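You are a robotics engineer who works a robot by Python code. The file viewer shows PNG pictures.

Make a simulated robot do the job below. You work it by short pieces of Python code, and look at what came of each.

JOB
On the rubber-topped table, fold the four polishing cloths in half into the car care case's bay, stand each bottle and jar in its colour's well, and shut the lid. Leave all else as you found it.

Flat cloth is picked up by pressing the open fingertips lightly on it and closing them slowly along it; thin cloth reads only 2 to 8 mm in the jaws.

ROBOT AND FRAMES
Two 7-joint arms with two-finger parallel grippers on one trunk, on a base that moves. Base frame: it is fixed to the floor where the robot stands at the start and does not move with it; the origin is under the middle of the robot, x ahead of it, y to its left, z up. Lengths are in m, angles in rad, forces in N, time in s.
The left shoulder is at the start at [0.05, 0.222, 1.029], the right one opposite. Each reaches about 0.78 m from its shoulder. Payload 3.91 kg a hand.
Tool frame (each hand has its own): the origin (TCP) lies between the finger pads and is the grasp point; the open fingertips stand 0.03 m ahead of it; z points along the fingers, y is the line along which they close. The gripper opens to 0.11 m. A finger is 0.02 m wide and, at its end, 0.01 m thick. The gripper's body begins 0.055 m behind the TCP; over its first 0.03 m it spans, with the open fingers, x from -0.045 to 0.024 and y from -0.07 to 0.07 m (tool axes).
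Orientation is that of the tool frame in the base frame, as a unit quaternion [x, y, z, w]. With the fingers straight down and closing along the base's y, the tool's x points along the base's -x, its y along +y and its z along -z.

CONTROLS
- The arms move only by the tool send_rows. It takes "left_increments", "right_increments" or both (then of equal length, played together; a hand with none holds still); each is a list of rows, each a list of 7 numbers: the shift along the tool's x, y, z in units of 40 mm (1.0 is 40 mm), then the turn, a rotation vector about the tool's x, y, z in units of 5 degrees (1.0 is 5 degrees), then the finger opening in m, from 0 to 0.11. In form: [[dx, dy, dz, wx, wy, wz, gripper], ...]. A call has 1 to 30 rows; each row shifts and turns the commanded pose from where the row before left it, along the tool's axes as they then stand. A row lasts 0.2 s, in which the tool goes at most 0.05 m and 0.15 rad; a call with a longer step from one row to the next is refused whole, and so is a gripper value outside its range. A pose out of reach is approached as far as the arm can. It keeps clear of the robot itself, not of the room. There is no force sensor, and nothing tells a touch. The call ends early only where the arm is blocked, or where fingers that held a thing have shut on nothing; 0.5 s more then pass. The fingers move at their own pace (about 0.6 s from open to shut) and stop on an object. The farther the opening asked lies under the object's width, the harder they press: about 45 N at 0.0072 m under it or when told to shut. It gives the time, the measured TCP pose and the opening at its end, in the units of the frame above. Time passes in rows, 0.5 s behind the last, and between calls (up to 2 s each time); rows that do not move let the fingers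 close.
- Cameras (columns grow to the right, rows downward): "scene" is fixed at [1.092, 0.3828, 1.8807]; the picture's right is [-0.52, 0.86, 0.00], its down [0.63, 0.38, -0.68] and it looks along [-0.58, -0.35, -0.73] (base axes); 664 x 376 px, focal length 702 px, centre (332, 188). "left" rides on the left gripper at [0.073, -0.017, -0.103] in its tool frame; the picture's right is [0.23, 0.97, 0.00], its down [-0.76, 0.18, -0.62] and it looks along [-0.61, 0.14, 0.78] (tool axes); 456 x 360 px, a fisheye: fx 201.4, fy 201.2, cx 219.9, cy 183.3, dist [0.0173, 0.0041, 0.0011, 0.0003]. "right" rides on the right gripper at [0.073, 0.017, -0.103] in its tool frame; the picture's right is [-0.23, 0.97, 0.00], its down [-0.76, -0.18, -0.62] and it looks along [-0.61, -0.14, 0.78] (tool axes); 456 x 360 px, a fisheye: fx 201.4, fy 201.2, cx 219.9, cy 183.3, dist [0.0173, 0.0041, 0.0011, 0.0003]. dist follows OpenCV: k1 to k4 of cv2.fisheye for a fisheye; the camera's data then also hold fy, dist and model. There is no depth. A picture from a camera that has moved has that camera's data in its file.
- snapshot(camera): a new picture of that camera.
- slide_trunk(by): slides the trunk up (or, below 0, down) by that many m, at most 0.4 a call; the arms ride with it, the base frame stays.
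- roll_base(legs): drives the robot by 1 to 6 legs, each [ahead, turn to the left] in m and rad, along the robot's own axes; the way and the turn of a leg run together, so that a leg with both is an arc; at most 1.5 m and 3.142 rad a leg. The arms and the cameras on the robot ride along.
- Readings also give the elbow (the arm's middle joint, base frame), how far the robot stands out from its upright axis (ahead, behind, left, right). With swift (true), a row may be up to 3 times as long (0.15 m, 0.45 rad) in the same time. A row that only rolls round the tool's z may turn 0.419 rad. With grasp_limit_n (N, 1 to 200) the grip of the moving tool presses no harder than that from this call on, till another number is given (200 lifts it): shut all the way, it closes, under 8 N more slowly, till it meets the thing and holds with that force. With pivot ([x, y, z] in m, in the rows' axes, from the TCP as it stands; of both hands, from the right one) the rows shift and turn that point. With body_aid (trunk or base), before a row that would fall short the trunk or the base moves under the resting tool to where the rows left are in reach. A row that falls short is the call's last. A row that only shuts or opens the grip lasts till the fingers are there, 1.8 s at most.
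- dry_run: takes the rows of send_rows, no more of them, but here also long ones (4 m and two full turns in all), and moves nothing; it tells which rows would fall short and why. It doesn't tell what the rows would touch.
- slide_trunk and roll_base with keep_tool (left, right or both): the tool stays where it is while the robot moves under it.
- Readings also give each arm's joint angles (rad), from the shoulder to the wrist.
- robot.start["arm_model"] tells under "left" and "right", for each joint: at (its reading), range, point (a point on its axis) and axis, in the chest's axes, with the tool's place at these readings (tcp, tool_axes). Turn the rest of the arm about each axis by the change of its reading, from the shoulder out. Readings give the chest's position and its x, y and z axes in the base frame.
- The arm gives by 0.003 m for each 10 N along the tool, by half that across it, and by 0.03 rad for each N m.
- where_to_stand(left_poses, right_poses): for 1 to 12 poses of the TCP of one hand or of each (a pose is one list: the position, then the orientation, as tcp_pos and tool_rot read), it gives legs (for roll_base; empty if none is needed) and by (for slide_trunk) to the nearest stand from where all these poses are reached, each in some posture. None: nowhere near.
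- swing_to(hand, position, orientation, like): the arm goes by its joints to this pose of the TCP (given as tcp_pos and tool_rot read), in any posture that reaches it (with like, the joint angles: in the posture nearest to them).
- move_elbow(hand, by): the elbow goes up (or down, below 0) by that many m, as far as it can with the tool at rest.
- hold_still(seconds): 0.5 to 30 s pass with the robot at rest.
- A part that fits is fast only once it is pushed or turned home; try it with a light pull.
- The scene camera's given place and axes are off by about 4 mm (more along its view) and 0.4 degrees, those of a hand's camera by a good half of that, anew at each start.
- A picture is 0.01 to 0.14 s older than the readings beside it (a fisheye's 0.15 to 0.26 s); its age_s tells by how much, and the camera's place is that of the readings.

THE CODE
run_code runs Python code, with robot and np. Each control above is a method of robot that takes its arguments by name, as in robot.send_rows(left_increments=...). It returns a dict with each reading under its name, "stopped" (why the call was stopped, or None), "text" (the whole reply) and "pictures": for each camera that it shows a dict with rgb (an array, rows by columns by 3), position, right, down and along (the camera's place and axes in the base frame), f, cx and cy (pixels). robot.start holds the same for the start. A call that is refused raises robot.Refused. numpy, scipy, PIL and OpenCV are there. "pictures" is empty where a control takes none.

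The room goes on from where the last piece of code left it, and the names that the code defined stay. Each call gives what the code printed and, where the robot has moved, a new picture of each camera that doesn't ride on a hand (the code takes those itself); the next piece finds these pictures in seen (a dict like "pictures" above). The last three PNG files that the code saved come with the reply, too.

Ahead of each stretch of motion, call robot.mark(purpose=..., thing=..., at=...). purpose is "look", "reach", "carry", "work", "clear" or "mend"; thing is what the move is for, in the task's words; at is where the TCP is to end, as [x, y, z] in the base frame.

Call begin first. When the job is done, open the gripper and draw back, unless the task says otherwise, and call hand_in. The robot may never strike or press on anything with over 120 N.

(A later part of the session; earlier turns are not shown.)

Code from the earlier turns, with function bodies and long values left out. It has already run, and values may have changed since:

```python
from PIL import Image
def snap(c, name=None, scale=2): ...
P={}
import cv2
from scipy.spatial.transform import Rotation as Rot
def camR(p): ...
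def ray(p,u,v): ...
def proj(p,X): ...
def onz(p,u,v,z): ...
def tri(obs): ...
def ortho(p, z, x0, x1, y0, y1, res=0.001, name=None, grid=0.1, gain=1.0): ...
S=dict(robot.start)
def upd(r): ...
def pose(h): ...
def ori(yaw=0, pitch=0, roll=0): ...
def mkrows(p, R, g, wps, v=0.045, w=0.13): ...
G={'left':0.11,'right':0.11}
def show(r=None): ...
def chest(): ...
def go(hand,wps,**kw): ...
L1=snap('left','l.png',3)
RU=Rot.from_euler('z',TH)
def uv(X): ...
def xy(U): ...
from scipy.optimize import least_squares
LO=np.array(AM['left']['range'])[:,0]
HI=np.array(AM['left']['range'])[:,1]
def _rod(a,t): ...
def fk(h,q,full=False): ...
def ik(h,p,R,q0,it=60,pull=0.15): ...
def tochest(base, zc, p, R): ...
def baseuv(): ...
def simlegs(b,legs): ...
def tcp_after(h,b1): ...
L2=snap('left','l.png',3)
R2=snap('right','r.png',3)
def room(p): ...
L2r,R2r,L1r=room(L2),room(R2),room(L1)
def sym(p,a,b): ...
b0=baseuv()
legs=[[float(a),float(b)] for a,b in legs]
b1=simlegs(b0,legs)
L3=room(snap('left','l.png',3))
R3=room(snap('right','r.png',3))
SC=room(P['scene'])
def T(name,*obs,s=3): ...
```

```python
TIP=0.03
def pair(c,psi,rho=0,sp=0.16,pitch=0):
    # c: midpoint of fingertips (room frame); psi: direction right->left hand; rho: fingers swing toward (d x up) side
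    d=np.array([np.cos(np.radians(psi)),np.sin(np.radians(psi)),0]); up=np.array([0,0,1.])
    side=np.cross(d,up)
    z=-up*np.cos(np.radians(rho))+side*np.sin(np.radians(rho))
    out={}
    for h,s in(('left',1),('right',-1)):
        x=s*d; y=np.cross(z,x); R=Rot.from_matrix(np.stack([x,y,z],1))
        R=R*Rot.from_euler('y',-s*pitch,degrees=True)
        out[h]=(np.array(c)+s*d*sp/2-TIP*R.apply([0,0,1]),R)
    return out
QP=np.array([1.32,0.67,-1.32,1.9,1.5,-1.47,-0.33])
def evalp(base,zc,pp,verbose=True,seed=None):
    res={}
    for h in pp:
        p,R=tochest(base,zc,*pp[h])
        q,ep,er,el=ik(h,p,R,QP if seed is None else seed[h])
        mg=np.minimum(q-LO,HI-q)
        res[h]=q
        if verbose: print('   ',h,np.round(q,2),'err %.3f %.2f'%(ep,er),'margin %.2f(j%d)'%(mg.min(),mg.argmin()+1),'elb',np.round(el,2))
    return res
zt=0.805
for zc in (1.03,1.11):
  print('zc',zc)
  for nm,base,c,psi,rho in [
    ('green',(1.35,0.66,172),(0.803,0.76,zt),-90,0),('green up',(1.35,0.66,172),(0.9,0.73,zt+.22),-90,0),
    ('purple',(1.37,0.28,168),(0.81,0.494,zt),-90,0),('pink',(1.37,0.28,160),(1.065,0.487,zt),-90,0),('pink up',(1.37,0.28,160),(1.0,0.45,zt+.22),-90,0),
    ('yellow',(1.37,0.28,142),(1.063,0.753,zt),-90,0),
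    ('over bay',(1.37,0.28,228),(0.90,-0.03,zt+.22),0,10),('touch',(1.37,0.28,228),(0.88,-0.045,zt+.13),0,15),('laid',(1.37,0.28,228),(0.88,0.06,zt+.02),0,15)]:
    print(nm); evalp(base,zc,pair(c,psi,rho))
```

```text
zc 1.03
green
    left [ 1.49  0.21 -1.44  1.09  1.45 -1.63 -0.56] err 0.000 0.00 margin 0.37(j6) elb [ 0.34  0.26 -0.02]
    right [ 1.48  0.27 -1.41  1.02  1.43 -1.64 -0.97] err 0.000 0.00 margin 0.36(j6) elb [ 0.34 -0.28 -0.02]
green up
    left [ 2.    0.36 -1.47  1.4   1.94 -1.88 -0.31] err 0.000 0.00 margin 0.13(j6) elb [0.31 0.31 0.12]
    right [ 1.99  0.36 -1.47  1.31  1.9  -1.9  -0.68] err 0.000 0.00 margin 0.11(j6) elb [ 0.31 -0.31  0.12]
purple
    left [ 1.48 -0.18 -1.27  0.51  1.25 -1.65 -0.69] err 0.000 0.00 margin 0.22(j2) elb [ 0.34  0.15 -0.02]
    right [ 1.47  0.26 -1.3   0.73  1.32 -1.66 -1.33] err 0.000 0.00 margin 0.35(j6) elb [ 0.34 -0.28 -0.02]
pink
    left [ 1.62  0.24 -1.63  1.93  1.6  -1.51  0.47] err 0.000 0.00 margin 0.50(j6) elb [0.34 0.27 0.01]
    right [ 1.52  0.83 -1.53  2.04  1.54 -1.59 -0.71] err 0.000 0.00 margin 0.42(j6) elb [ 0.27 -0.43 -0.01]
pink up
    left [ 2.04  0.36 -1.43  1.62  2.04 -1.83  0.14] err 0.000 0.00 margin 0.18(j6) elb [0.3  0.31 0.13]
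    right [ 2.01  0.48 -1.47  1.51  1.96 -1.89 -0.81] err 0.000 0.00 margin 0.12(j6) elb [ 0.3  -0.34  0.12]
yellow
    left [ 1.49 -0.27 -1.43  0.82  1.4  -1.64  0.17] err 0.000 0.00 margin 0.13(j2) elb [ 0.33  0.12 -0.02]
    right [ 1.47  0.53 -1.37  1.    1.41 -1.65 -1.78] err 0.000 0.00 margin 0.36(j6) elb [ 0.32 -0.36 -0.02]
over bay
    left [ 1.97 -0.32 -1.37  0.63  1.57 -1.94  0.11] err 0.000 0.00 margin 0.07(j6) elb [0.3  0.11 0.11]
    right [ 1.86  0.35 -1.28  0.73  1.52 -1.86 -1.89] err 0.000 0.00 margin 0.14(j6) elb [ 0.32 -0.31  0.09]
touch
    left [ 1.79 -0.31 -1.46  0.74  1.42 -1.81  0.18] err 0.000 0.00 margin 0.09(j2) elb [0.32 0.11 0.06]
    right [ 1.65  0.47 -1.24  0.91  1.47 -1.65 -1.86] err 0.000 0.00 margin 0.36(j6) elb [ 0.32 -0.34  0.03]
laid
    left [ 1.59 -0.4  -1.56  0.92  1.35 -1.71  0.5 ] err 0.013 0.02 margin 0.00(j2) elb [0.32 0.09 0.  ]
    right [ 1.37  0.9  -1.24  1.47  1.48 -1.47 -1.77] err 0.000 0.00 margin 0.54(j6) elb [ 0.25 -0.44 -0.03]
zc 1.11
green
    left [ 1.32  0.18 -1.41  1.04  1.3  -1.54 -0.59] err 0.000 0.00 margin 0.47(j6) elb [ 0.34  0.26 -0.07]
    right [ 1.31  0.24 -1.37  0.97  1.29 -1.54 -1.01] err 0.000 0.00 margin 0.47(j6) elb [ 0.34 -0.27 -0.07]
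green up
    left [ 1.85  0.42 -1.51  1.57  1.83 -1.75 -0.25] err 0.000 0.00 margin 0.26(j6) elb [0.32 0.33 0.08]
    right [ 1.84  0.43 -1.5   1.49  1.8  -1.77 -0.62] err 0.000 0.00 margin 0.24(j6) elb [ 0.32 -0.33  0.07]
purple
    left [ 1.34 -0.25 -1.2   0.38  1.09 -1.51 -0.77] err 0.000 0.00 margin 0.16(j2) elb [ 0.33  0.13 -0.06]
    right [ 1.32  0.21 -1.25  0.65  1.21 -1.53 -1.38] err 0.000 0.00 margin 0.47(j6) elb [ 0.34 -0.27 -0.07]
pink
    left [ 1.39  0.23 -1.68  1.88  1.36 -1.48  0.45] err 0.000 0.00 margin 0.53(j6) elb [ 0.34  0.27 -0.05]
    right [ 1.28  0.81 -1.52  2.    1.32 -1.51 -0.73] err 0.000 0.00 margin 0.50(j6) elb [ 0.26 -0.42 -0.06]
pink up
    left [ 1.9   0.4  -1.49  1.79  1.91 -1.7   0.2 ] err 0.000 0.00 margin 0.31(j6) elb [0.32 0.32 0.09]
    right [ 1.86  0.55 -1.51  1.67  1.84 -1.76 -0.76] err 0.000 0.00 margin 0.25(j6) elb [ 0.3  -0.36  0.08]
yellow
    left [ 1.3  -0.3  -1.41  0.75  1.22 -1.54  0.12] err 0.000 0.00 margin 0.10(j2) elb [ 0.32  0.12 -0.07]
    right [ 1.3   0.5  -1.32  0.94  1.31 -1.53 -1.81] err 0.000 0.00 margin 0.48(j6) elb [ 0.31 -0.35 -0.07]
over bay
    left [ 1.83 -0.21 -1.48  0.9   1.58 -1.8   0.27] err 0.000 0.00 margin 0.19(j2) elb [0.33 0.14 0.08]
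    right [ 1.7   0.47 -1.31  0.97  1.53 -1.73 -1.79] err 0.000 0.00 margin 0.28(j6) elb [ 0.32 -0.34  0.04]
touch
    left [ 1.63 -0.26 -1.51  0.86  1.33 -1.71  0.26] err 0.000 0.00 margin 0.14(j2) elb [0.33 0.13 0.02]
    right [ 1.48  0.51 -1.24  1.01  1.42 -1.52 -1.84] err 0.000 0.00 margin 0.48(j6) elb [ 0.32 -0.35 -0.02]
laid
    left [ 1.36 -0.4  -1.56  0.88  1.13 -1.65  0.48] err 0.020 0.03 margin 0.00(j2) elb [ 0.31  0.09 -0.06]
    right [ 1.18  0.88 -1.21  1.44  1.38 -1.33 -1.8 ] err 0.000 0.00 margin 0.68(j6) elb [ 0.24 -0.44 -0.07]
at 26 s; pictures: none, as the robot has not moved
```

```python
def segd(a0,a1,b0,b1):
    t=np.linspace(0,1,9)[:,None]; A=a0+(a1-a0)*t; B=b0+(b1-b0)*t
    return np.linalg.norm(A[:,None]-B[None],axis=2).min()
def score(base,zc,pp):
    sc=[];P_={}
    for h in pp:
        p,R=tochest(base,zc,*pp[h]); q,ep,er,el=ik(h,p,R,QP,it=35)
        mg=np.minimum(q-LO,HI-q); mg[3]=q[3]-0.45
        sc.append(mg.min()-20*ep-2*er); t,_,pts,_=fk(h,q,True); P_[h]=(pts[3],pts[5],t)
    d=min(segd(P_['left'][0],P_['left'][1],P_['right'][0],P_['right'][1]),segd(P_['left'][0],P_['left'][1],P_['right'][1],P_['right'][2]),segd(P_['left'][1],P_['left'][2],P_['right'][0],P_['right'][1]))
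    return min(sc),d
def umin(th): return 1.205+0.045+0.04*np.cos(np.radians(th))+0.15*abs(np.sin(np.radians(th)))
place=[((0.90,-0.02,zt+.22),10),((0.88,-0.04,zt+.13),15),((0.88,0.06,zt+.02),15)]
for psi in (0,):
  for vb in (0.2,0.25,0.30,0.35):
    for th in (15,25,35,45):
        ub=max(1.36,umin(th))
        ss=[score((ub,vb,180+th),1.1,pair(c,psi,rho)) for c,rho in place]
        print(psi,vb,th,round(ub,3),np.round([s[0] for s in ss],2),np.round(min(s[1] for s in ss),3))
for nm,c in (('purple',(0.81,0.494,zt)),('yellow',(1.063,0.753,zt))):
  for vb in (0.2,0.25,0.30,0.35):
    print(nm,vb,[(th,psi,round(score((1.36,vb,180+th),1.06,pair(c,psi))[0],2)) for psi,th in ((-90,-10),(-90,-20),(-90,-30),(-90,-40),(-90,-50),(-180,-50))])
```

```text
0 0.2 15 1.36 [-0.48 -0.49  0.31] 0.104
0 0.2 25 1.36 [0.18 0.25 0.31] 0.138
0 0.2 35 1.369 [0.19 0.25 0.1 ] 0.148
0 0.2 45 1.384 [ 0.07  0.03 -2.26] 0.152
0 0.25 15 1.36 [-1.66 -1.02  0.2 ] 0.124
0 0.25 25 1.36 [-0.4  -0.4   0.32] 0.112
0 0.25 35 1.369 [0.18 0.26 0.23] 0.141
0 0.25 45 1.384 [ 0.15  0.11 -0.99] 0.149
0 0.3 15 1.36 [-2.99 -3.03 -0.5 ] 0.105
0 0.3 25 1.36 [-1.19 -1.21  0.3 ] 0.115
0 0.3 35 1.369 [-0.45 -0.44  0.34] 0.118
0 0.3 45 1.384 [0.17 0.17 0.02] 0.141
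0 0.35 15 1.36 [-4.07 -4.18 -1.08] 0.131
0 0.35 25 1.36 [-2.02 -2.01 -0.42] 0.113
0 0.35 35 1.369 [-1.25 -1.28  0.3 ] 0.12
0 0.35 45 1.384 [-0.51 -0.49  0.11] 0.126
purple 0.2 [(-10, -90, np.float64(-2.78)), (-20, -90, np.float64(-0.55)), (-30, -90, np.float64(-1.39)), (-40, -90, np.float64(-2.18)), (-50, -90, np.float64(-4.28)), (-50, -180, np.float64(-4.34))]
purple 0.25 [(-10, -90, np.float64(-0.85)), (-20, -90, np.float64(-0.34)), (-30, -90, np.float64(-1.2)), (-40, -90, np.float64(-2.57)), (-50, -90, np.float64(-5.01)), (-50, -180, np.float64(-3.79))]
purple 0.3 [(-10, -90, np.float64(0.23)), (-20, -90, np.float64(-0.05)), (-30, -90, np.float64(-1.12)), (-40, -90, np.float64(-3.39)), (-50, -90, np.float64(-5.88)), (-50, -180, np.float64(-4.9))]
purple 0.35 [(-10, -90, np.float64(0.41)), (-20, -90, np.float64(-0.01)), (-30, -90, np.float64(-1.95)), (-40, -90, np.float64(-4.39)), (-50, -90, np.float64(-6.84)), (-50, -180, np.float64(-5.5))]
yellow 0.2 [(-10, -90, np.float64(-8.91)), (-20, -90, np.float64(-8.29)), (-30, -90, np.float64(-6.63)), (-40, -90, np.float64(-4.24)), (-50, -90, np.float64(-0.9)), (-50, -180, np.float64(-2.24))]
yellow 0.25 [(-10, -90, np.float64(-8.38)), (-20, -90, np.float64(-7.07)), (-30, -90, np.float64(-4.4)), (-40, -90, np.float64(0.0)), (-50, -90, np.float64(-0.42)), (-50, -180, np.float64(-1.3))]
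yellow 0.3 [(-10, -90, np.float64(-6.2)), (-20, -90, np.float64(-3.4)), (-30, -90, np.float64(-0.3)), (-40, -90, np.float64(0.27)), (-50, -90, np.float64(0.29)), (-50, -180, np.float64(-0.16))]
yellow 0.35 [(-10, -90, np.float64(-3.24)), (-20, -90, np.float64(-0.61)), (-30, -90, np.float64(0.21)), (-40, -90, np.float64(0.42)), (-50, -90, np.float64(0.42)), (-50, -180, np.float64(0.42))]
at 26 s; pictures: none, as the robot has not moved
```

```python
print('leg foot',onz(R3,612/3,205/3,0))
A=(1.34,0.62,175)
b0=baseuv(); legsA=[[0.233,float(np.radians(175-b0[2]))]]; A=simlegs(b0,legsA); print('A',A)
evalp(A,1.10,pair((0.803,0.76,zt),-90))
rp=pair((0.803,0.76,zt+0.18),-90,sp=0.20)
qs=evalp(A,1.10,rp)
def frombase(base,zc,p,R):
    Rb=Rot.from_euler('z',base[2],degrees=True); return Rb.apply(p)+[base[0],base[1],zc],Rb*R
def W(p,R): return xy(np.array(p)),RU*R
def fl(a): return [float(x) for x in a]
tg={h:W(*frombase(b0,1.10,*tochest(A,1.10,*rp[h]))) for h in rp}
print({h:uv(tg[h][0]) for h in tg})
robot.mark(purpose='reach',thing='green polishing cloth',at=fl(tg['right'][0]))
upd(robot.slide_trunk(by=0.07))
try:
    r=upd(robot.swing_to(hand='right',position=fl(tg['right'][0]),orientation=fl(tg['right'][1].as_quat()),like=fl(qs['right'])))
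    show()
    robot.mark(purpose='reach',thing='green polishing cloth',at=fl(tg['left'][0]))
    r=upd(robot.swing_to(hand='left',position=fl(tg['left'][0]),orientation=fl(tg['left'][1].as_quat()),like=fl(qs['left'])))
except robot.Refused as e: print('refused',e)
show()
L4=room(snap('left','l.png',3)); R4=room(snap('right','r.png',3))
```

```text
leg foot [1.1567 0.8597 0.    ]
A [  1.3399   0.6217 175.    ]
    left [ 1.34 -0.02 -1.4   0.87  1.28 -1.56 -0.61] err 0.000 0.00 margin 0.38(j2) elb [ 0.34  0.2  -0.06]
    right [ 1.32  0.46 -1.39  1.16  1.34 -1.55 -0.98] err 0.000 0.00 margin 0.46(j6) elb [ 0.32 -0.34 -0.06]
    left [ 1.71  0.04 -1.42  0.91  1.59 -1.78 -0.6 ] err 0.000 0.00 margin 0.23(j6) elb [0.34 0.21 0.04]
    right [ 1.71  0.49 -1.45  1.12  1.6  -1.79 -1.01] err 0.000 0.00 margin 0.21(j6) elb [ 0.32 -0.34  0.04]
{'left': array([1.0346, 0.5965, 1.015 ]), 'right': array([1.0142, 0.7954, 1.015 ])}
left [1.0846 0.077  1.3986] [ 0.933 -0.114 -0.339 -0.042] w 0.11 q [2.435, 0.229, -1.55, 0.37, -1.569, 1.742, -2.995] elb [1.378, -0.018, 1.324]
right [1.1858 0.5056 1.0147] [ 0.761  0.649  0.001 -0.002] w 0.11 q [1.719, 0.485, -1.466, 1.121, 1.611, -1.785, -1.014] elb [1.453, 0.596, 1.143]
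base [1.6778, 0.1853, 2.895] chest [1.6782, 0.1847, 1.1001] out [0.63, 0.29, 0.32, 0.41] t 32.2 stopped None
left [1.1539 0.3085 1.015 ] [-0.649  0.761  0.002  0.   ] w 0.11 q [1.74, 0.044, -1.473, 0.915, 1.639, -1.754, -0.597] elb [1.292, 0.06, 1.15]
right [1.1855 0.5057 1.0151] [ 0.761  0.649  0.    -0.002] w 0.11 q [1.721, 0.483, -1.461, 1.117, 1.609, -1.789, -1.016] elb [1.453, 0.596, 1.141]
base [1.6778, 0.1853, 2.895] chest [1.6782, 0.1847, 1.0984] out [0.63, 0.29, 0.29, 0.41] t 38.0 stopped None
at 38 s; pictures: scene, l.png, r.png
```

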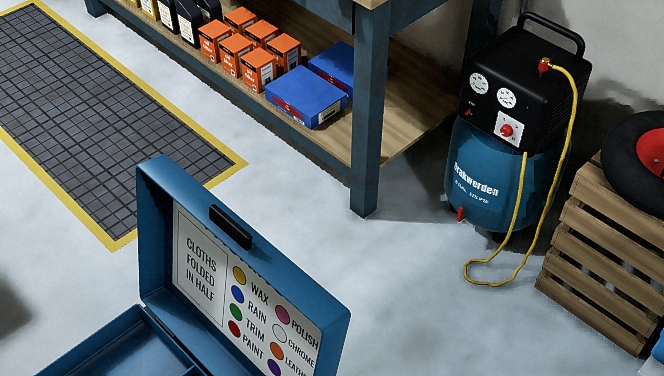

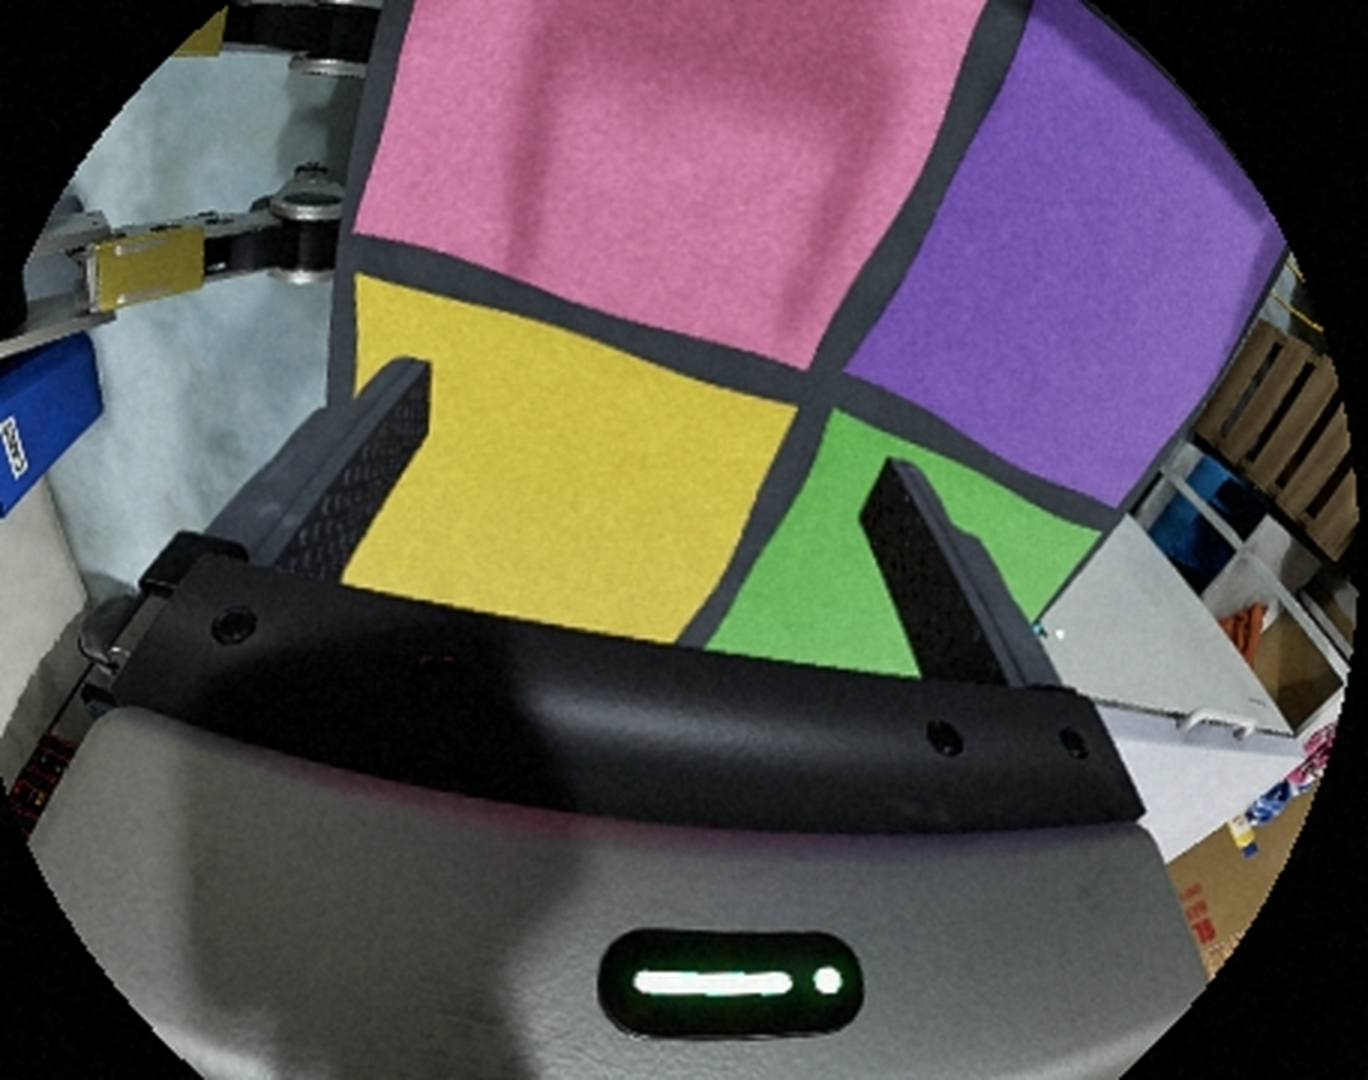

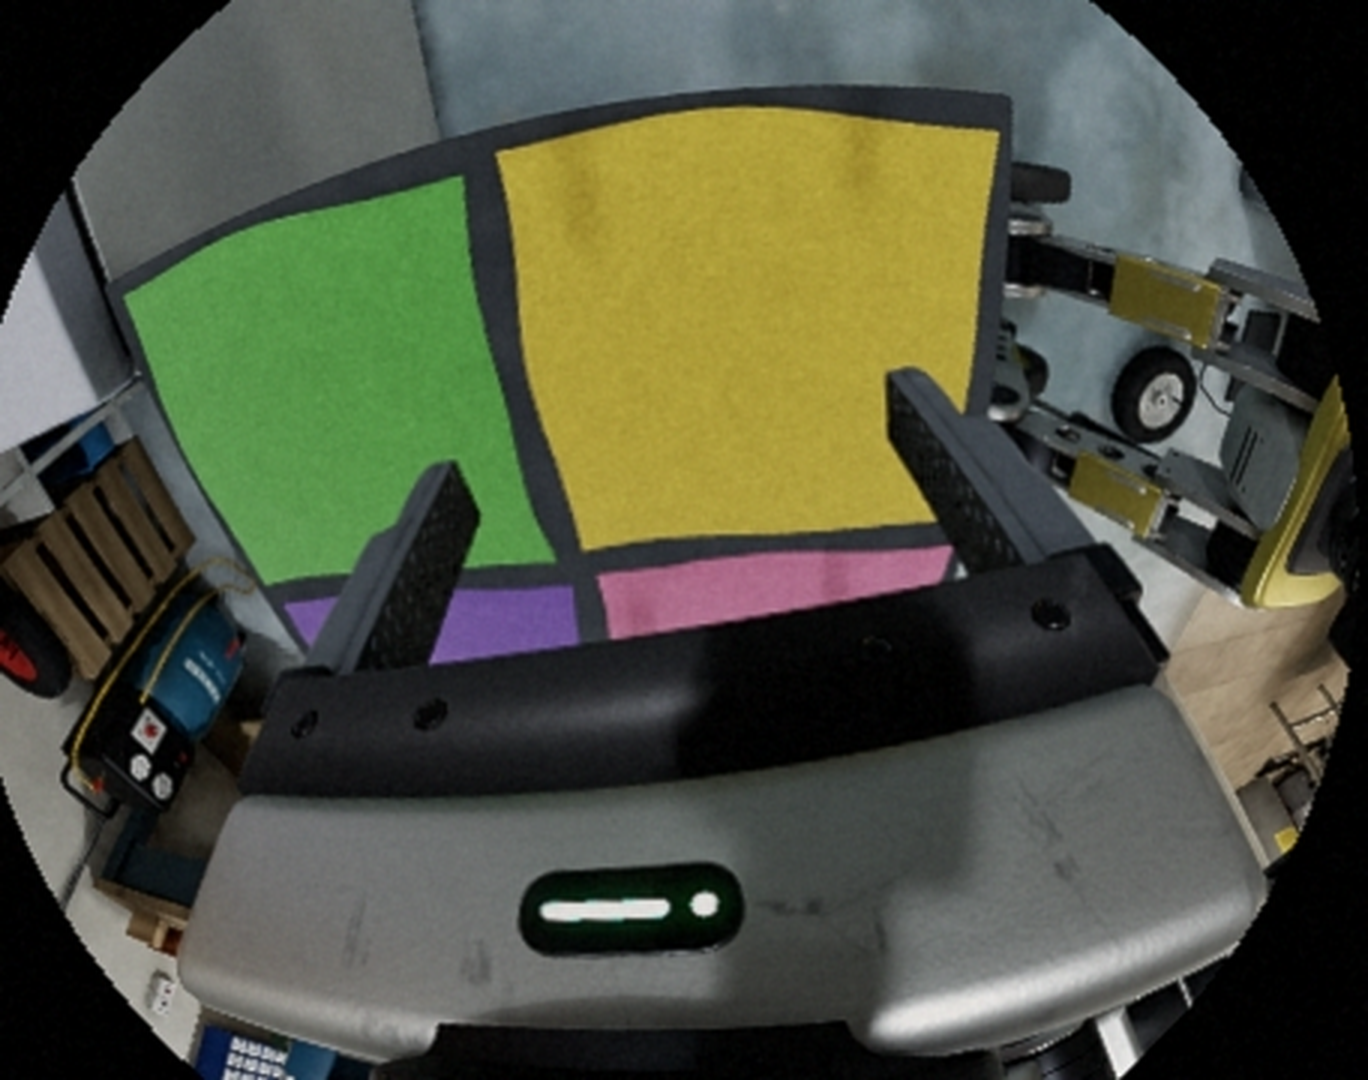

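```python
T('yellow c',(L4,798,406),(R4,582,550))
T('pink c',(L4,810,370),(R4,598,574))
T('green c',(L4,835,408),(R4,556,563))
T('purple c',(L4,845,371),(R4,573,587))
T('green back',(L4,1103,532),(R4,268,585))
T('purple back',(L4,1117,508),(R4,284,603))
T('pink front',(L4,355,233),(R4,953,546))
T('yellow front-left',(R4,1000,131),(R3,518,284))
T('table corner',(R4,1013,97),(R3,497,275))
T('thigh plate top outer(right leg)',(L4,100,310),(R4,1221,282))
T('thigh plate top inner(right leg)',(L4,95,243),(R4,1203,349))
print(baseuv())
for z in (0.82,0.84,0.86): print('hip plate',onz(R4,1252/3,600/3,z),onz(R4,1338/3,378/3,z))
```

```text
yellow c [0.9393 0.634  0.8104] [0.7 0.7]
pink c [0.9442 0.6117 0.8104] [1.8 1.4]
green c [0.9198 0.6265 0.8123] [1.  0.8]
purple c [0.9258 0.604  0.8126] [1.5 1.2]
green back [0.6711 0.6291 0.812 ] [1.9 1.8]
purple back [0.674  0.6074 0.8105] [2.1 1.9]
pink front [1.1945 0.6082 0.8123] [0.9 0.6]
yellow front-left [1.1889 0.8715 0.8179] [1.6 1.1]
table corner [1.1998 0.889  0.8109] [2.5 1.8]
thigh plate top outer(right leg) [1.564  0.7676 0.6504] [0.7 0.8]
thigh plate top inner(right leg) [1.5579 0.6951 0.6542] [1.4 1.3]
[  1.5727   0.6132 180.8713]
hip plate [1.5792 0.4979 0.82  ] [1.5522 0.7432 0.82  ]
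hip plate [1.5419 0.5228 0.84  ] [1.5167 0.7517 0.84  ]
hip plate [1.5046 0.5478 0.86  ] [1.4812 0.7602 0.86  ]
at 38 s; pictures: none, as the robot has not moved
```

```python
b0=baseuv()
robot.mark(purpose='reach',thing='green polishing cloth',at=tcp_after('left',simlegs(b0,legsA)))
r=upd(robot.roll_base(legs=legsA)); show(); print(baseuv())
def rpose(h):
    p,R=pose(h); return uv(p),RU.inv()*R
for h in('left','right'): print(h,rpose(h)[0])
L5=room(snap('left','l.png',2)); R5=room(snap('right','r.png',2))
a=ortho(L5,0.811,0.62,1.0,0.55,0.95,0.0006,None,0.05,1.2);b=ortho(R5,0.811,0.62,1.0,0.55,0.95,0.0006,None,0.05,1.2)
Image.fromarray(np.hstack([a,b])).save('o1.png')
```

```text
left [0.9633 0.4184 1.0151] [-0.612  0.791  0.001  0.   ] w 0.11 q [1.738, 0.044, -1.471, 0.913, 1.641, -1.756, -0.599] elb [1.078, 0.159, 1.15]
right [1.0128 0.6116 1.0148] [ 0.79   0.613  0.    -0.001] w 0.11 q [1.721, 0.482, -1.461, 1.115, 1.611, -1.791, -1.016] elb [1.287, 0.676, 1.141]
base [1.4764, 0.2454, 2.807] chest [1.4737, 0.2467, 1.0984] out [0.63, 0.29, 0.29, 0.41] t 44.2 stopped stopped in leg 1: the robot was blocked (the scanner: something stands in the base's way); the commanded pose is now the measured one
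[  1.3626   0.6192 175.8293]
left [0.8222 0.6535 1.0151]
right [0.82   0.8529 1.0148]
at 44 s; pictures: scene, l.png, r.png, o1.png
```

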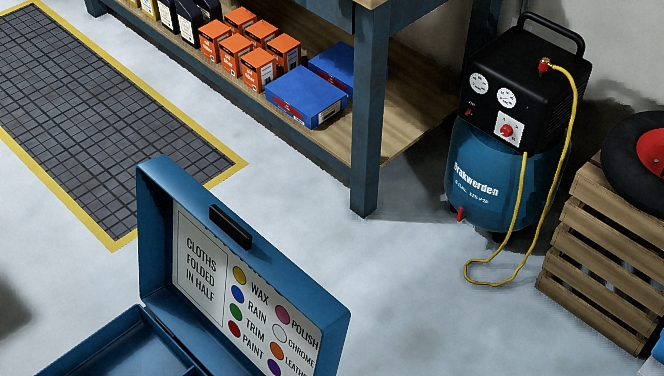

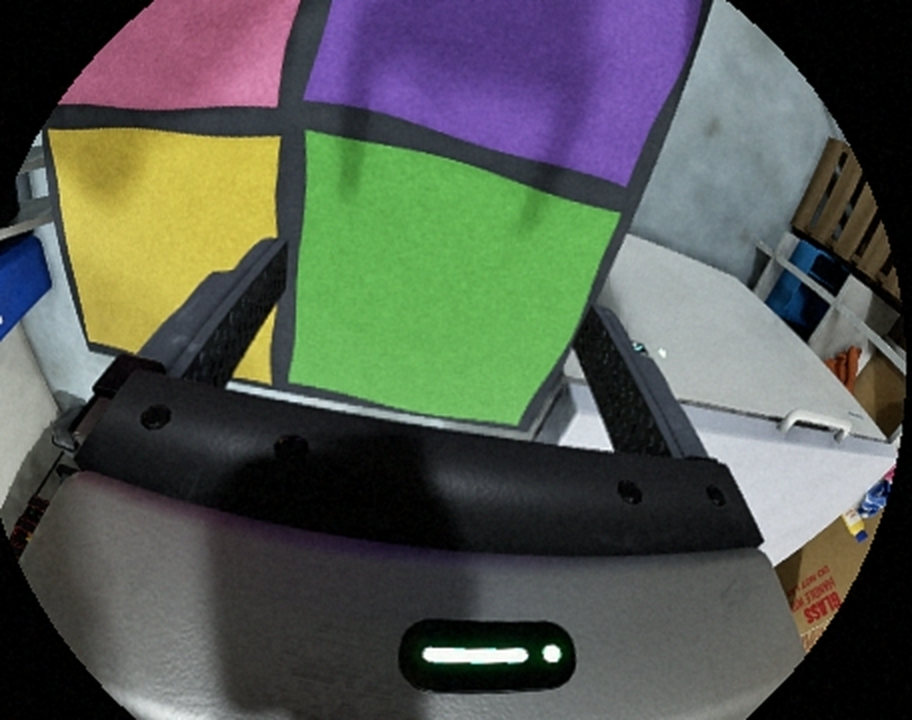

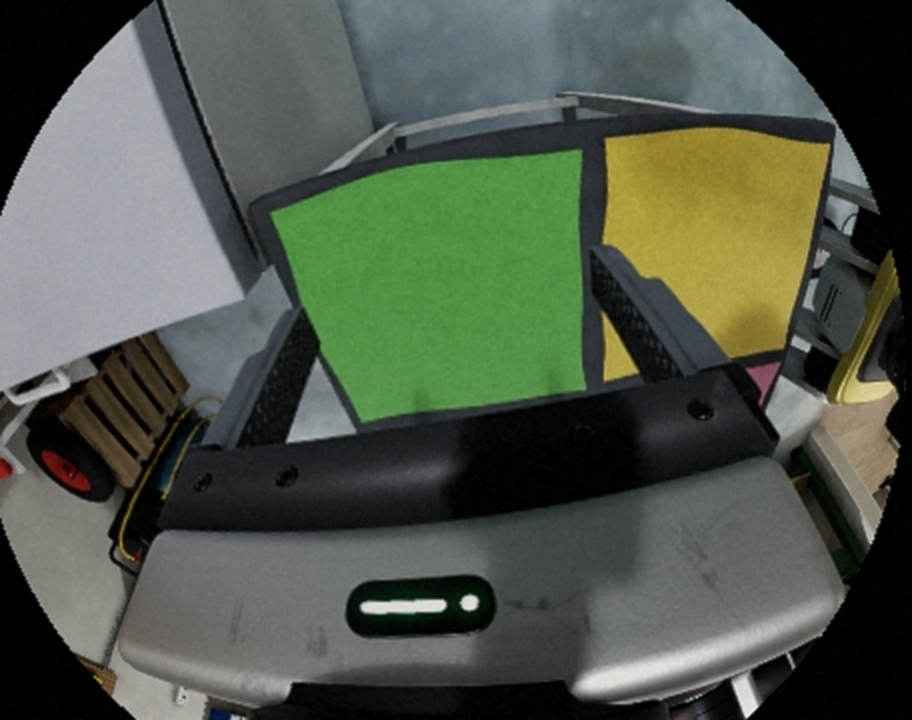

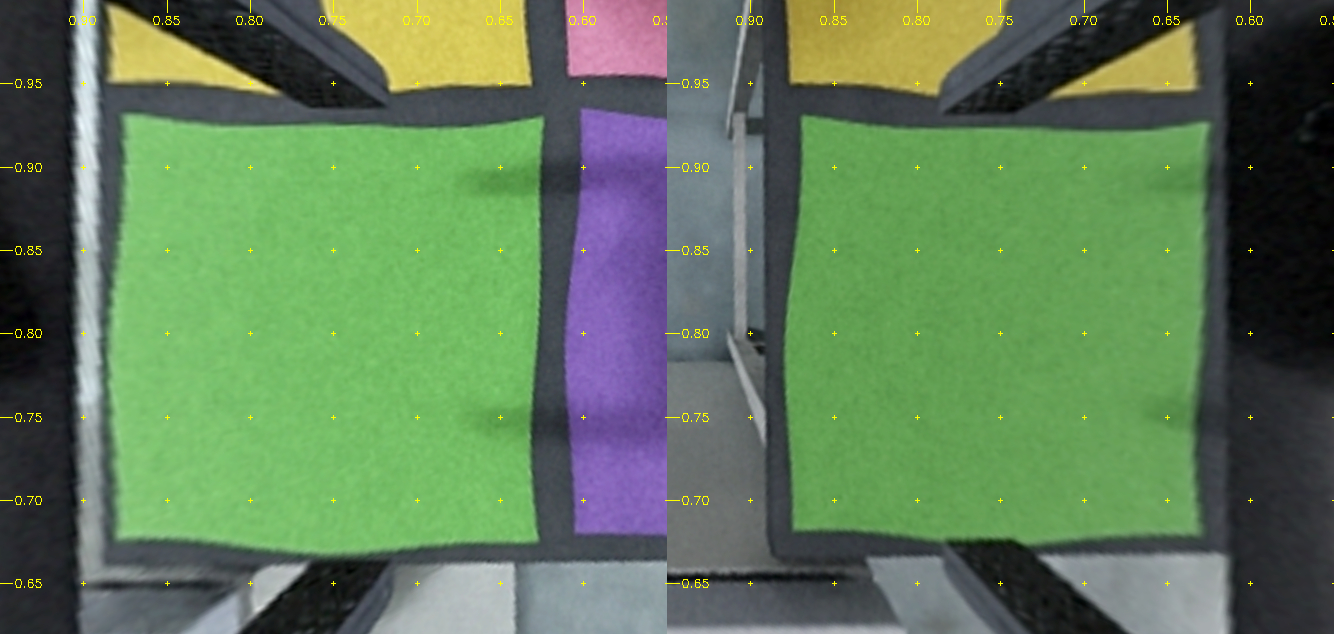

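```python
CMD={}
def sync(*hs):
    for h in (hs or ('left','right')): CMD[h]=rpose(h)
def torows(h,seq,start=None):
    p,R=start or CMD[h]; rows=[]
    for p1,R1,g in seq:
        rows.append(fl([*(R.inv().apply(np.array(p1)-p)/0.04),*((R.inv()*R1).as_rotvec()/np.radians(5)),g])); p,R=np.array(p1),R1
    return rows
def play(seqs,dry=False,**kw):
    rows={h:torows(h,s) for h,s in seqs.items()}
    n=len(next(iter(rows.values())))
    if dry:
        t=robot.dry_run(**{h+'_increments':rows[h][:30] for h in rows})['text']; print('dry',n,t); return t
    for i in range(0,n,30):
        r=upd(robot.send_rows(**{h+'_increments':rows[h][i:i+30] for h in rows},**kw))
        j=min(i+29,n-1)
        for h in rows: CMD[h]=(np.array(seqs[h][j][0]),seqs[h][j][1]); G[h]=seqs[h][j][2]
        if r['stopped']:
            print('STOPPED',r['stopped']); sync(*rows); break
    for h in rows:
        p,R=rpose(h); print(h,'tcp',p,'err mm',np.round((p-CMD[h][0])*1000,1),'rot %.3f'%(R.inv()*CMD[h][1]).magnitude(),'w',S[h+'_width'])
    return r
def lin(a,b,n,g0,g1,ease=False):
    out=[]; rv=(a[1].inv()*b[1]).as_rotvec()
    for i in range(1,n+1):
        t=i/n; s=(1-np.cos(np.pi*t))/2 if ease is True else (np.sin(np.pi*t/2) if ease=='out' else t)
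        out.append((a[0]+(b[0]-a[0])*s,a[1]*Rot.from_rotvec(rv*s),g0+(g1-g0)*t))
    return out
T('g1',(L5,306,130),(R5,585,390),s=2);T('g2',(L5,620,212),(R5,361,421),s=2);T('g3',(L5,519,427),(R5,270,212),s=2);T('g4',(L5,290,382),(R5,582,149),s=2)
def clothfit(p,col,z,box,res=0.001):
    im=ortho(p,z,*box,res,None,0); hsv=cv2.cvtColor(im,cv2.COLOR_RGB2HSV).astype(int)
    dh=np.abs((hsv[...,0]-col+90)%180-90); m=((dh<9)&(hsv[...,1]>60)&(hsv[...,2]>85)).astype(np.uint8)
    n,lab,st,cen=cv2.connectedComponentsWithStats(m); k=1+st[1:,4].argmax(); m=lab==k
    r,c=np.nonzero(m); U=box[1]-r*res; V=box[3]-c*res
    print('centre %.4f %.4f'%(U.mean(),V.mean()),'size',np.round(np.array([U.std(),V.std()])*12**.5,4),'area side %.4f'%(m.sum()**.5*res))
    return m
for p in (L5,R5): clothfit(p,55,0.812,(0.62,1.0,0.55,0.95))
sync()
tgt=pair((0.801,0.752,0.820),-90)
seqs={h:lin(CMD[h],tgt[h],7,0.11,0.05,'out') for h in tgt}
play(seqs,dry=True)
```

```text
g1 [0.9276 0.6244 0.8112] [1.1 0.7]
g2 [0.6755 0.6274 0.8065] [1.  0.7]
g3 [0.6807 0.8754 0.8164] [1.9 2.6]
g4 [0.9287 0.8705 0.8166] [0.4 0.6]
centre 0.7993 0.7543 size [0.2533 0.253 ] area side 0.2537
centre 0.8014 0.7530 size [0.2449 0.2453] area side 0.2454
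dry 7 every row is in reach
at 44 s; pictures: scene
```

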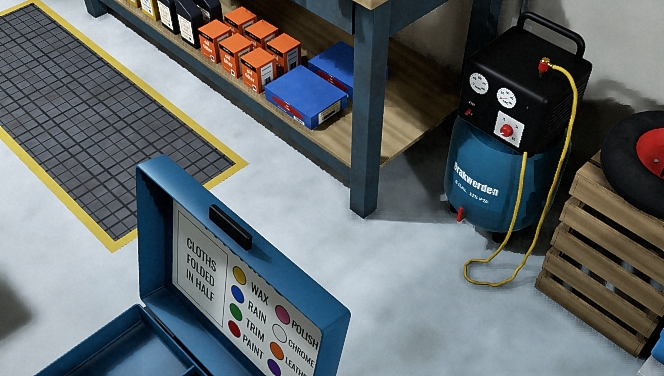

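```python
from scipy.ndimage import map_coordinates
CL={'green':((0.801,0.753),55),'yellow':((1.066,0.755),26),'pink':((1.068,0.488),167),'purple':((0.803,0.485),134)}
views=[('left',L1r,0),('left',L3,1),('right',R3,1),('left',L4,1),('right',R4,1),('left',L5,2),('right',R5,2)]
def rays(p,px):
    x=(px[:,0]-p['cx'])/p['f']; y=(px[:,1]-p['cy'])/p.get('fy',p['f'])
    if p.get('model')=='fisheye':
        td=np.maximum(np.hypot(x,y),1e-9); th=td.copy(); k=p['dist']
        for _ in range(12): th=td/(1+k[0]*th**2+k[1]*th**4+k[2]*th**6+k[3]*th**8)
        return np.stack([np.sin(th)*x/td,np.sin(th)*y/td,np.cos(th)],1)
    d=np.stack([x,y,np.ones_like(x)],1); return d/np.linalg.norm(d,axis=1)[:,None]
def samp(p,X):
    px=proj(p,X); im=p['rgb'].astype(float)
    return np.stack([map_coordinates(im[...,k],[px[...,1],px[...,0]],order=1) for k in range(3)],-1),px
obs=[]
for vi,(h,p,st) in enumerate(views):
    for ci,(nm,(c,hue)) in enumerate(CL.items()):
        for ei,n in enumerate([(1,0),(-1,0),(0,1),(0,-1)]):
            n=np.array([*n,0.]); t=np.array([-n[1],n[0],0])
            for s in np.linspace(-0.11,0.11,23):
                ds=np.arange(0.100,0.146,0.0005)
                X=np.array([*c,0.812])+s*t+ds[:,None]*n
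                col,px=samp(p,X)
                if (px<6).any() or (px[:,0]>449).any() or (px[:,1]>353).any() or np.hypot(*(px-[220,183]).T).max()>215: continue
                ins=col[:10].mean(0); hsv=cv2.cvtColor(np.uint8([[ins]]),cv2.COLOR_RGB2HSV)[0,0].astype(int)
                if abs((hsv[0]-hue+90)%180-90)>10 or hsv[1]<60 or hsv[2]<110: continue
                lum=(col/255)**2.2@np.array([.3,.5,.2]); hi=lum[:10].mean(); k0=lum[20:].argmin()+20; lo=lum[k0]
                if lo>0.4*hi or lo<0.012: continue
                k=np.nonzero(lum<(hi+lo)/2)[0][0]
                if k<14: continue
                f=((hi+lo)/2-lum[k-1])/(lum[k]-lum[k-1]); q=px[k-1]+f*(px[k]-px[k-1])
                tv=proj(p,X[k]+0.001*t)-px[k]; tv/=np.linalg.norm(tv); nv=(px[k]-px[k-1])/0.0005; sc=abs(nv[0]*tv[1]-nv[1]*tv[0])
                obs.append((vi,ci*4+ei,q[0],q[1],sc))
obs=np.array(obs); print(len(obs),np.bincount(obs[:,0].astype(int)))
DR={vi:rays(views[vi][1],obs[obs[:,0]==vi][:,2:4]) for vi in range(len(views))}
cen=np.array([c for c,_ in CL.values()]); NS=np.array([(1,0),(-1,0),(0,1),(0,-1)],float)
def resid(x,pri=True):
    Xs=np.zeros((len(obs),2)); bias=np.zeros(len(obs))
    for vi,(h,p,st) in enumerate(views):
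        o=0 if h=='left' else 6; m=obs[:,0]==vi
        Rc=camR(p); c=p['position']+Rc@x[o:o+3]; d=DR[vi]@(Rc@Rot.from_rotvec(x[o+3:o+6]).as_matrix()).T
        X=c+d*((x[12]-c[2])/d[:,2])[:,None]
        if st<2: X=X+np.r_[x[15+3*st:17+3*st],0]+x[17+3*st]*np.cross([0,0,1],X-[1,.6,0])
        Xs[m]=X[:,:2]; bias[m]=x[13+o//6]
    r=np.zeros(len(obs))
    for e in range(16):
        m=obs[:,1]==e
        if m.sum()<10: continue
        n=NS[e%4]; t=np.array([-n[1],n[0]]); D=Xs[m]-cen[e//4]; w=obs[m,4]
        y=D@n-bias[m]/w; B=np.polynomial.chebyshev.chebvander(D@t/0.12,6)
        co=np.linalg.lstsq(B*w[:,None],y*w,rcond=None)[0]; r[m]=(y-B@co)*w
    pr=np.r_[x[[0,1,6,7]]/0.0025,x[[2,8]]/0.005,x[[3,4,5,9,10,11]]/0.005,x[13:15]/0.4,x[[15,16,18,19]]/0.001,x[[17,20]]/0.001]
    return np.r_[r/0.5,pr]
x0=np.zeros(21); x0[12]=0.812
sol=least_squares(resid,x0,loss='soft_l1',x_scale=np.r_[[.001]*13,.1,.1,[.001]*6])
x=sol.x; sd=np.sqrt(np.diag(np.linalg.inv(sol.jac.T@sol.jac)))
print('left',x[:6],'\n sd',sd[:6]);print('right',x[6:12],'\n sd',sd[6:12]);print('z',x[12],sd[12],'bias',x[13:15],'stands',x[15:])
print('med res px',np.median(np.abs(resid(x0)[:len(obs)]))*.5,np.median(np.abs(sol.fun[:len(obs)]))*.5)
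```

```text
1147 [268  69 167 200 190 178  75]
left [ 0.0008  0.0021  0.0081 -0.0053 -0.0035  0.0012] 
 sd [0.0005 0.001  0.0011 0.0012 0.0013 0.0009]
right [-0.0016  0.0018 -0.0013 -0.0078  0.0012 -0.0012] 
 sd [0.0006 0.0013 0.0012 0.0021 0.0012 0.0011]
z 0.8223533481143889 0.0018707761021478566 bias [-0.0555 -0.0509] stands [-0.001   0.0019 -0.0002  0.0008 -0.0004  0.0012]
med res px 0.6867100778850984 0.09633392708270674
at 44 s; pictures: none, as the robot has not moved
```

```python
CAL={'left':x[:6].copy(),'right':x[6:12].copy()}
def corr(p,h,cal=None):
    c=CAL[h] if cal is None else cal; q=dict(p); Rc=camR(p); q['position']=p['position']+Rc@c[:3]
    R2=Rc@Rot.from_rotvec(c[3:]).as_matrix(); q['right'],q['down'],q['along']=R2.T; return q
outs=[]
for h,p in(('left',L5),('right',R5)):
    tp,R=rpose(h); sc=10
    big=cv2.resize(p['rgb'],None,fx=sc,fy=sc,interpolation=cv2.INTER_CUBIC); big=(255*(big/255.)**0.7).astype(np.uint8)
    row=[]
    for sy in(-1,1):
        pts=np.array([[sx*0.01,sy*yy,0.03] for sx,yy in((1,.055),(-1,.055),(1,.065))]); X=tp+R.apply(pts)
        for pp,colr in((p,(255,0,0)),(corr(p,h),(0,255,255))):
            for q in proj(pp,X): cv2.circle(big,tuple(int(v) for v in (q+0.5)*sc),4,colr,-1)
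        c=((proj(p,X).mean(0)+0.5)*sc).astype(int); row.append(big[c[1]-250:c[1]+250,c[0]-300:c[0]+300])
    outs.append(np.hstack(row))
Image.fromarray(np.vstack(outs)).save('c1.png')
```

```text
at 44 s; pictures: c1.png
```

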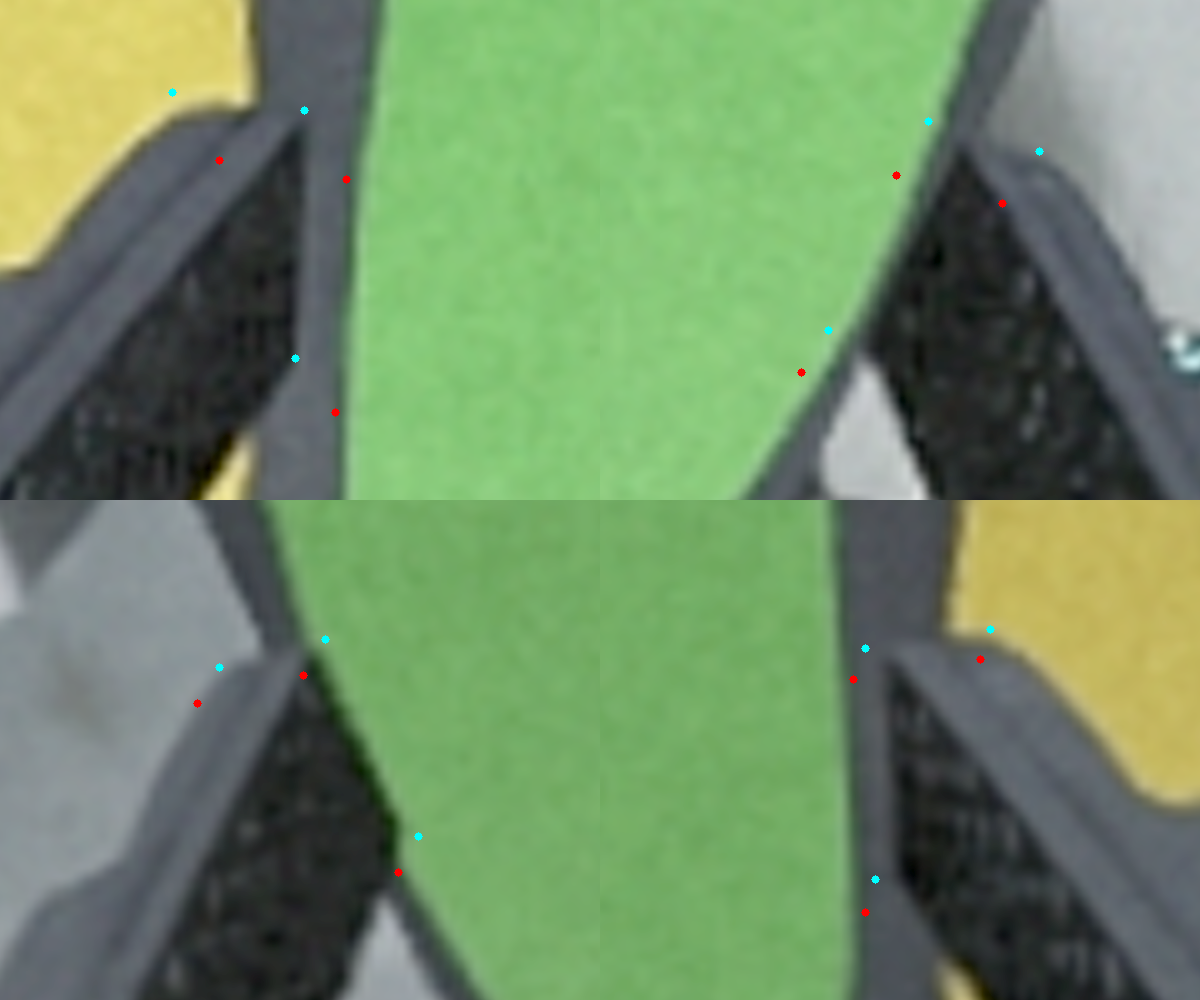

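```python
clicks={('left',-1):[(305,112),(297,375)],('left',1):[(362,140),(258,352)],('right',-1):[(303,150),(402,343)],('right',1):[(288,155),(297,393)]}
FO=[]
for (h,sy),cl in clicks.items():
    p=L5 if h=='left' else R5; tp,R=rpose(h)
    pts=np.array([[sx*0.01,sy*yy,0.03] for sx,yy in((1,.055),(-1,.055),(1,.065))]); X=tp+R.apply(pts)
    c=((proj(p,X).mean(0)+0.5)*10).astype(int)
    for sx,(a,b) in zip((1,-1),cl): FO.append((h,p,tp,R,sx,sy,np.array([c[0]-300+a,c[1]-250+b])/10-0.5))
def resid2(x):
    r=[resid(x[:21])]
    for h,p,tp,R,sx,sy,q in FO:
        o=0 if h=='left' else 6
        r.append((proj(corr(p,h,x[o:o+6]),tp+R.apply([sx*x[21]+x[24],sy*x[22],x[23]]))-q)/0.35)
    r.append([(x[21]-.01)/.001,(x[22]-.055)/.001,(x[23]-.03)/.001,x[24]/0.0005])
    return np.concatenate(r)
sol=least_squares(resid2,np.r_[x[:21],.01,.055,.03,0],loss='soft_l1',x_scale=np.r_[[.001]*13,.1,.1,[.001]*10])
x=sol.x; sd=np.sqrt(np.diag(np.linalg.inv(sol.jac.T@sol.jac)))
print('left',x[:6],'\n sd',sd[:6]);print('right',x[6:12],'\n sd',sd[6:12]);print('z',x[12],sd[12],'bias',x[13:15],'stands',x[15:21],'finger',x[21:]); print(sol.fun[-20:])
CAL={'left':x[:6].copy(),'right':x[6:12].copy()}; ZC=x[12]
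for p,h in((L5,'left'),(R5,'right')): clothfit(corr(p,h),55,ZC,(0.62,1.0,0.55,0.95))
```

```text
left [-0.0007  0.0015  0.0086 -0.0048 -0.0003  0.0016] 
 sd [0.0003 0.0007 0.0009 0.0011 0.001  0.0006]
right [-0.0015  0.0013 -0.0004 -0.0074  0.0015 -0.0024] 
 sd [0.0003 0.0008 0.0009 0.0009 0.0007 0.0009]
z 0.8212212651551569 0.0013307373519345924 bias [-0.0458 -0.0467] stands [ 0.0001  0.0012 -0.0003  0.0012 -0.0001  0.002 ] finger [0.0102 0.0559 0.0287 0.0002]
[-2.4372  1.3974 -2.6286 -0.6595 -0.5762 -0.7756 -0.8781 -0.1271  0.2875
  0.0082 -0.2191  2.8117 -0.6609 -0.6599 -0.7296 -0.25    0.2152  0.9226
 -1.2691  0.3484]
centre 0.7998 0.7544 size [0.2417 0.2419] area side 0.2423
centre 0.8003 0.7537 size [0.2395 0.2408] area side 0.2405
at 44 s; pictures: none, as the robot has not moved
```

```python
tgt=pair((0.800,0.754,0.829),-90); tgt2=pair((0.800,0.754,0.8215),-90)
seqs={h:lin(CMD[h],tgt[h],7,0.11,0.05,'out')+lin(tgt[h],tgt2[h],3,0.05,0.05) for h in tgt}
robot.mark(purpose='reach',thing='green polishing cloth',at=fl(xy(tgt2['left'][0])))
play(seqs); show()
def cam(h,name=None,scale=2): return corr(room(snap(h,name or h[0]+'.png',scale)),h)
L6=cam('left');R6=cam('right')
```

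```text
left tcp [0.8002 0.674  0.8517] err mm [ 0.2 -0.   0.2] rot 0.005 w 0.05
right tcp [0.7996 0.834  0.8519] err mm [-0.4 -0.   0.4] rot 0.006 w 0.05
left [0.9474 0.4439 0.8517] [-0.61   0.792 -0.002  0.   ] w 0.05 q [1.464, -0.091, -1.585, 0.675, 1.51, -1.489, -0.717] elb [1.092, 0.196, 1.067]
right [0.9882 0.5986 0.8519] [0.792 0.61  0.002 0.001] w 0.05 q [1.45, 0.396, -1.545, 1.011, 1.489, -1.499, -1.037] elb [1.269, 0.657, 1.065]
base [1.4764, 0.2454, 2.807] chest [1.4738, 0.2466, 1.0987] out [0.63, 0.29, 0.29, 0.38] t 46.7 stopped None
at 47 s; pictures: scene, l.png, r.png
```

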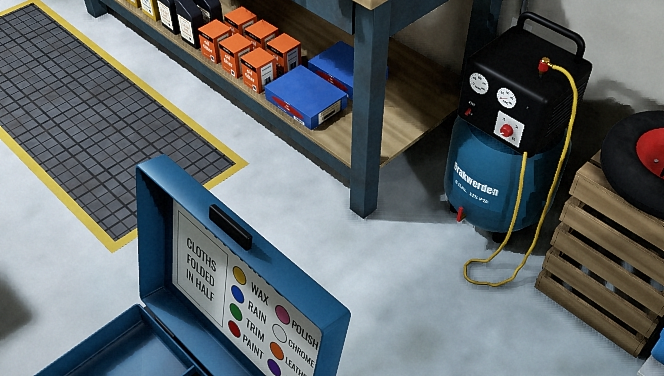

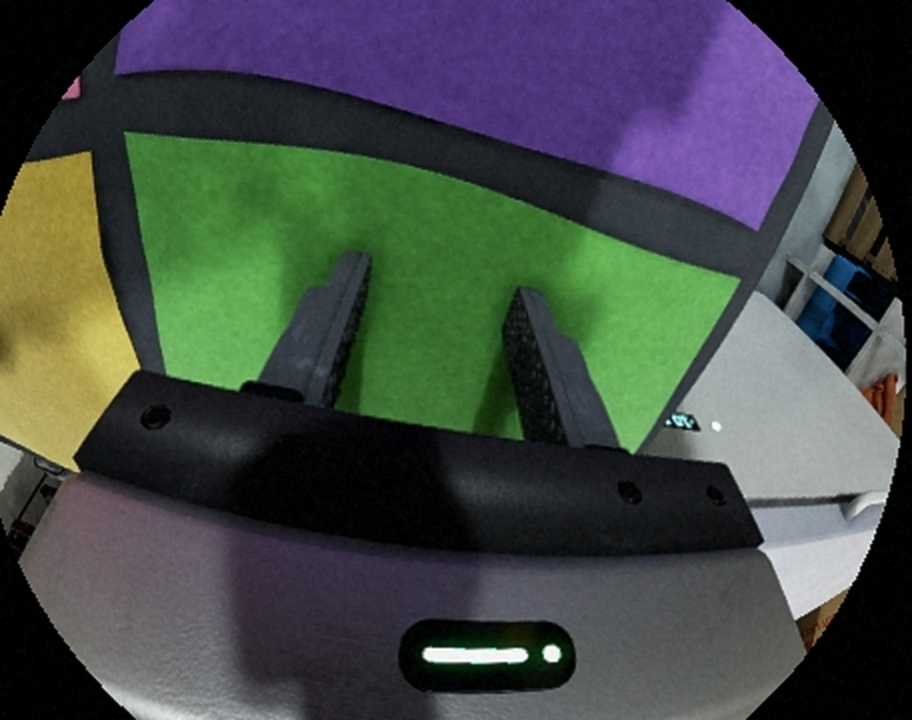

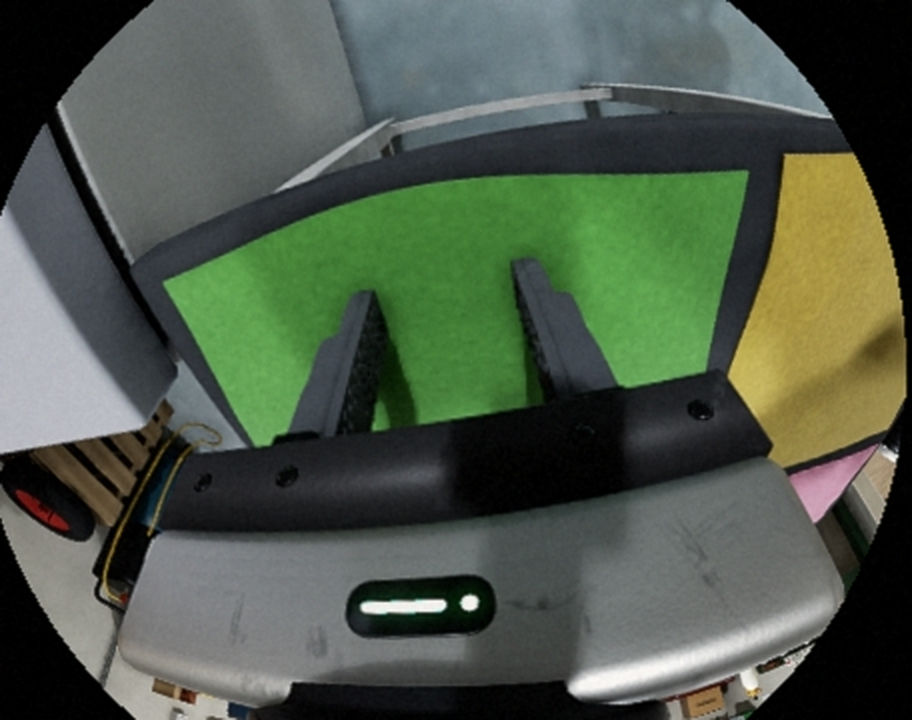

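```python
for z in(0.818,0.820,0.822,0.824):
    a,b=onz(L6,124/2-.25,131/2-.25,z),onz(L6,741/2-.25,278/2-.25,z); c,d=onz(R6,162/2-.25,283/2-.25,z),onz(R6,749/2-.25,170/2-.25,z)
    print(z,a[:2],b[:2],'%.4f'%np.linalg.norm(a-b),c[:2],d[:2],'%.4f'%np.linalg.norm(c-d))
l,r_=corr(L5,'left'),corr(R5,'right')
T('g1',(l,306,130),(L6,124,131),s=2);T('g2',(l,620,212),(L6,741,278),s=2);T('g3',(r_,270,212),(R6,162,283),s=2);T('g4',(r_,582,149),(R6,749,170),s=2)
tgt3=pair((0.800,0.754,0.8190),-90)
robot.mark(purpose='work',thing='green polishing cloth',at=fl(xy(tgt3['left'][0])))
play({h:lin(CMD[h],tgt3[h],2,0.05,0.05) for h in tgt});
```

```text
0.818 [0.9273 0.6296] [0.6782 0.6332] 0.2491 [0.6815 0.8715] [0.9296 0.8678] 0.2481
0.82 [0.9256 0.6293] [0.6803 0.6328] 0.2453 [0.6834 0.872 ] [0.928  0.8684] 0.2445
0.822 [0.9239 0.629 ] [0.6824 0.6324] 0.2415 [0.6854 0.8726] [0.9263 0.8689] 0.2409
0.824 [0.9222 0.6286] [0.6845 0.632 ] 0.2377 [0.6873 0.8731] [0.9246 0.8695] 0.2373
g1 [0.9228 0.6292 0.8233] [0.3 0.6]
g2 [0.6845 0.632  0.8241] [0.  0.1]
g3 [0.6841 0.8726 0.8204] [0.3 0.5]
g4 [0.9264 0.8688 0.8219] [0.1 0.1]
left tcp [0.8004 0.6739 0.8514] err mm [ 0.4 -0.1  2.4] rot 0.005 w 0.05
right tcp [0.7998 0.8339 0.8517] err mm [-0.2 -0.1  2.7] rot 0.003 w 0.05
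at 47 s; pictures: scene
```

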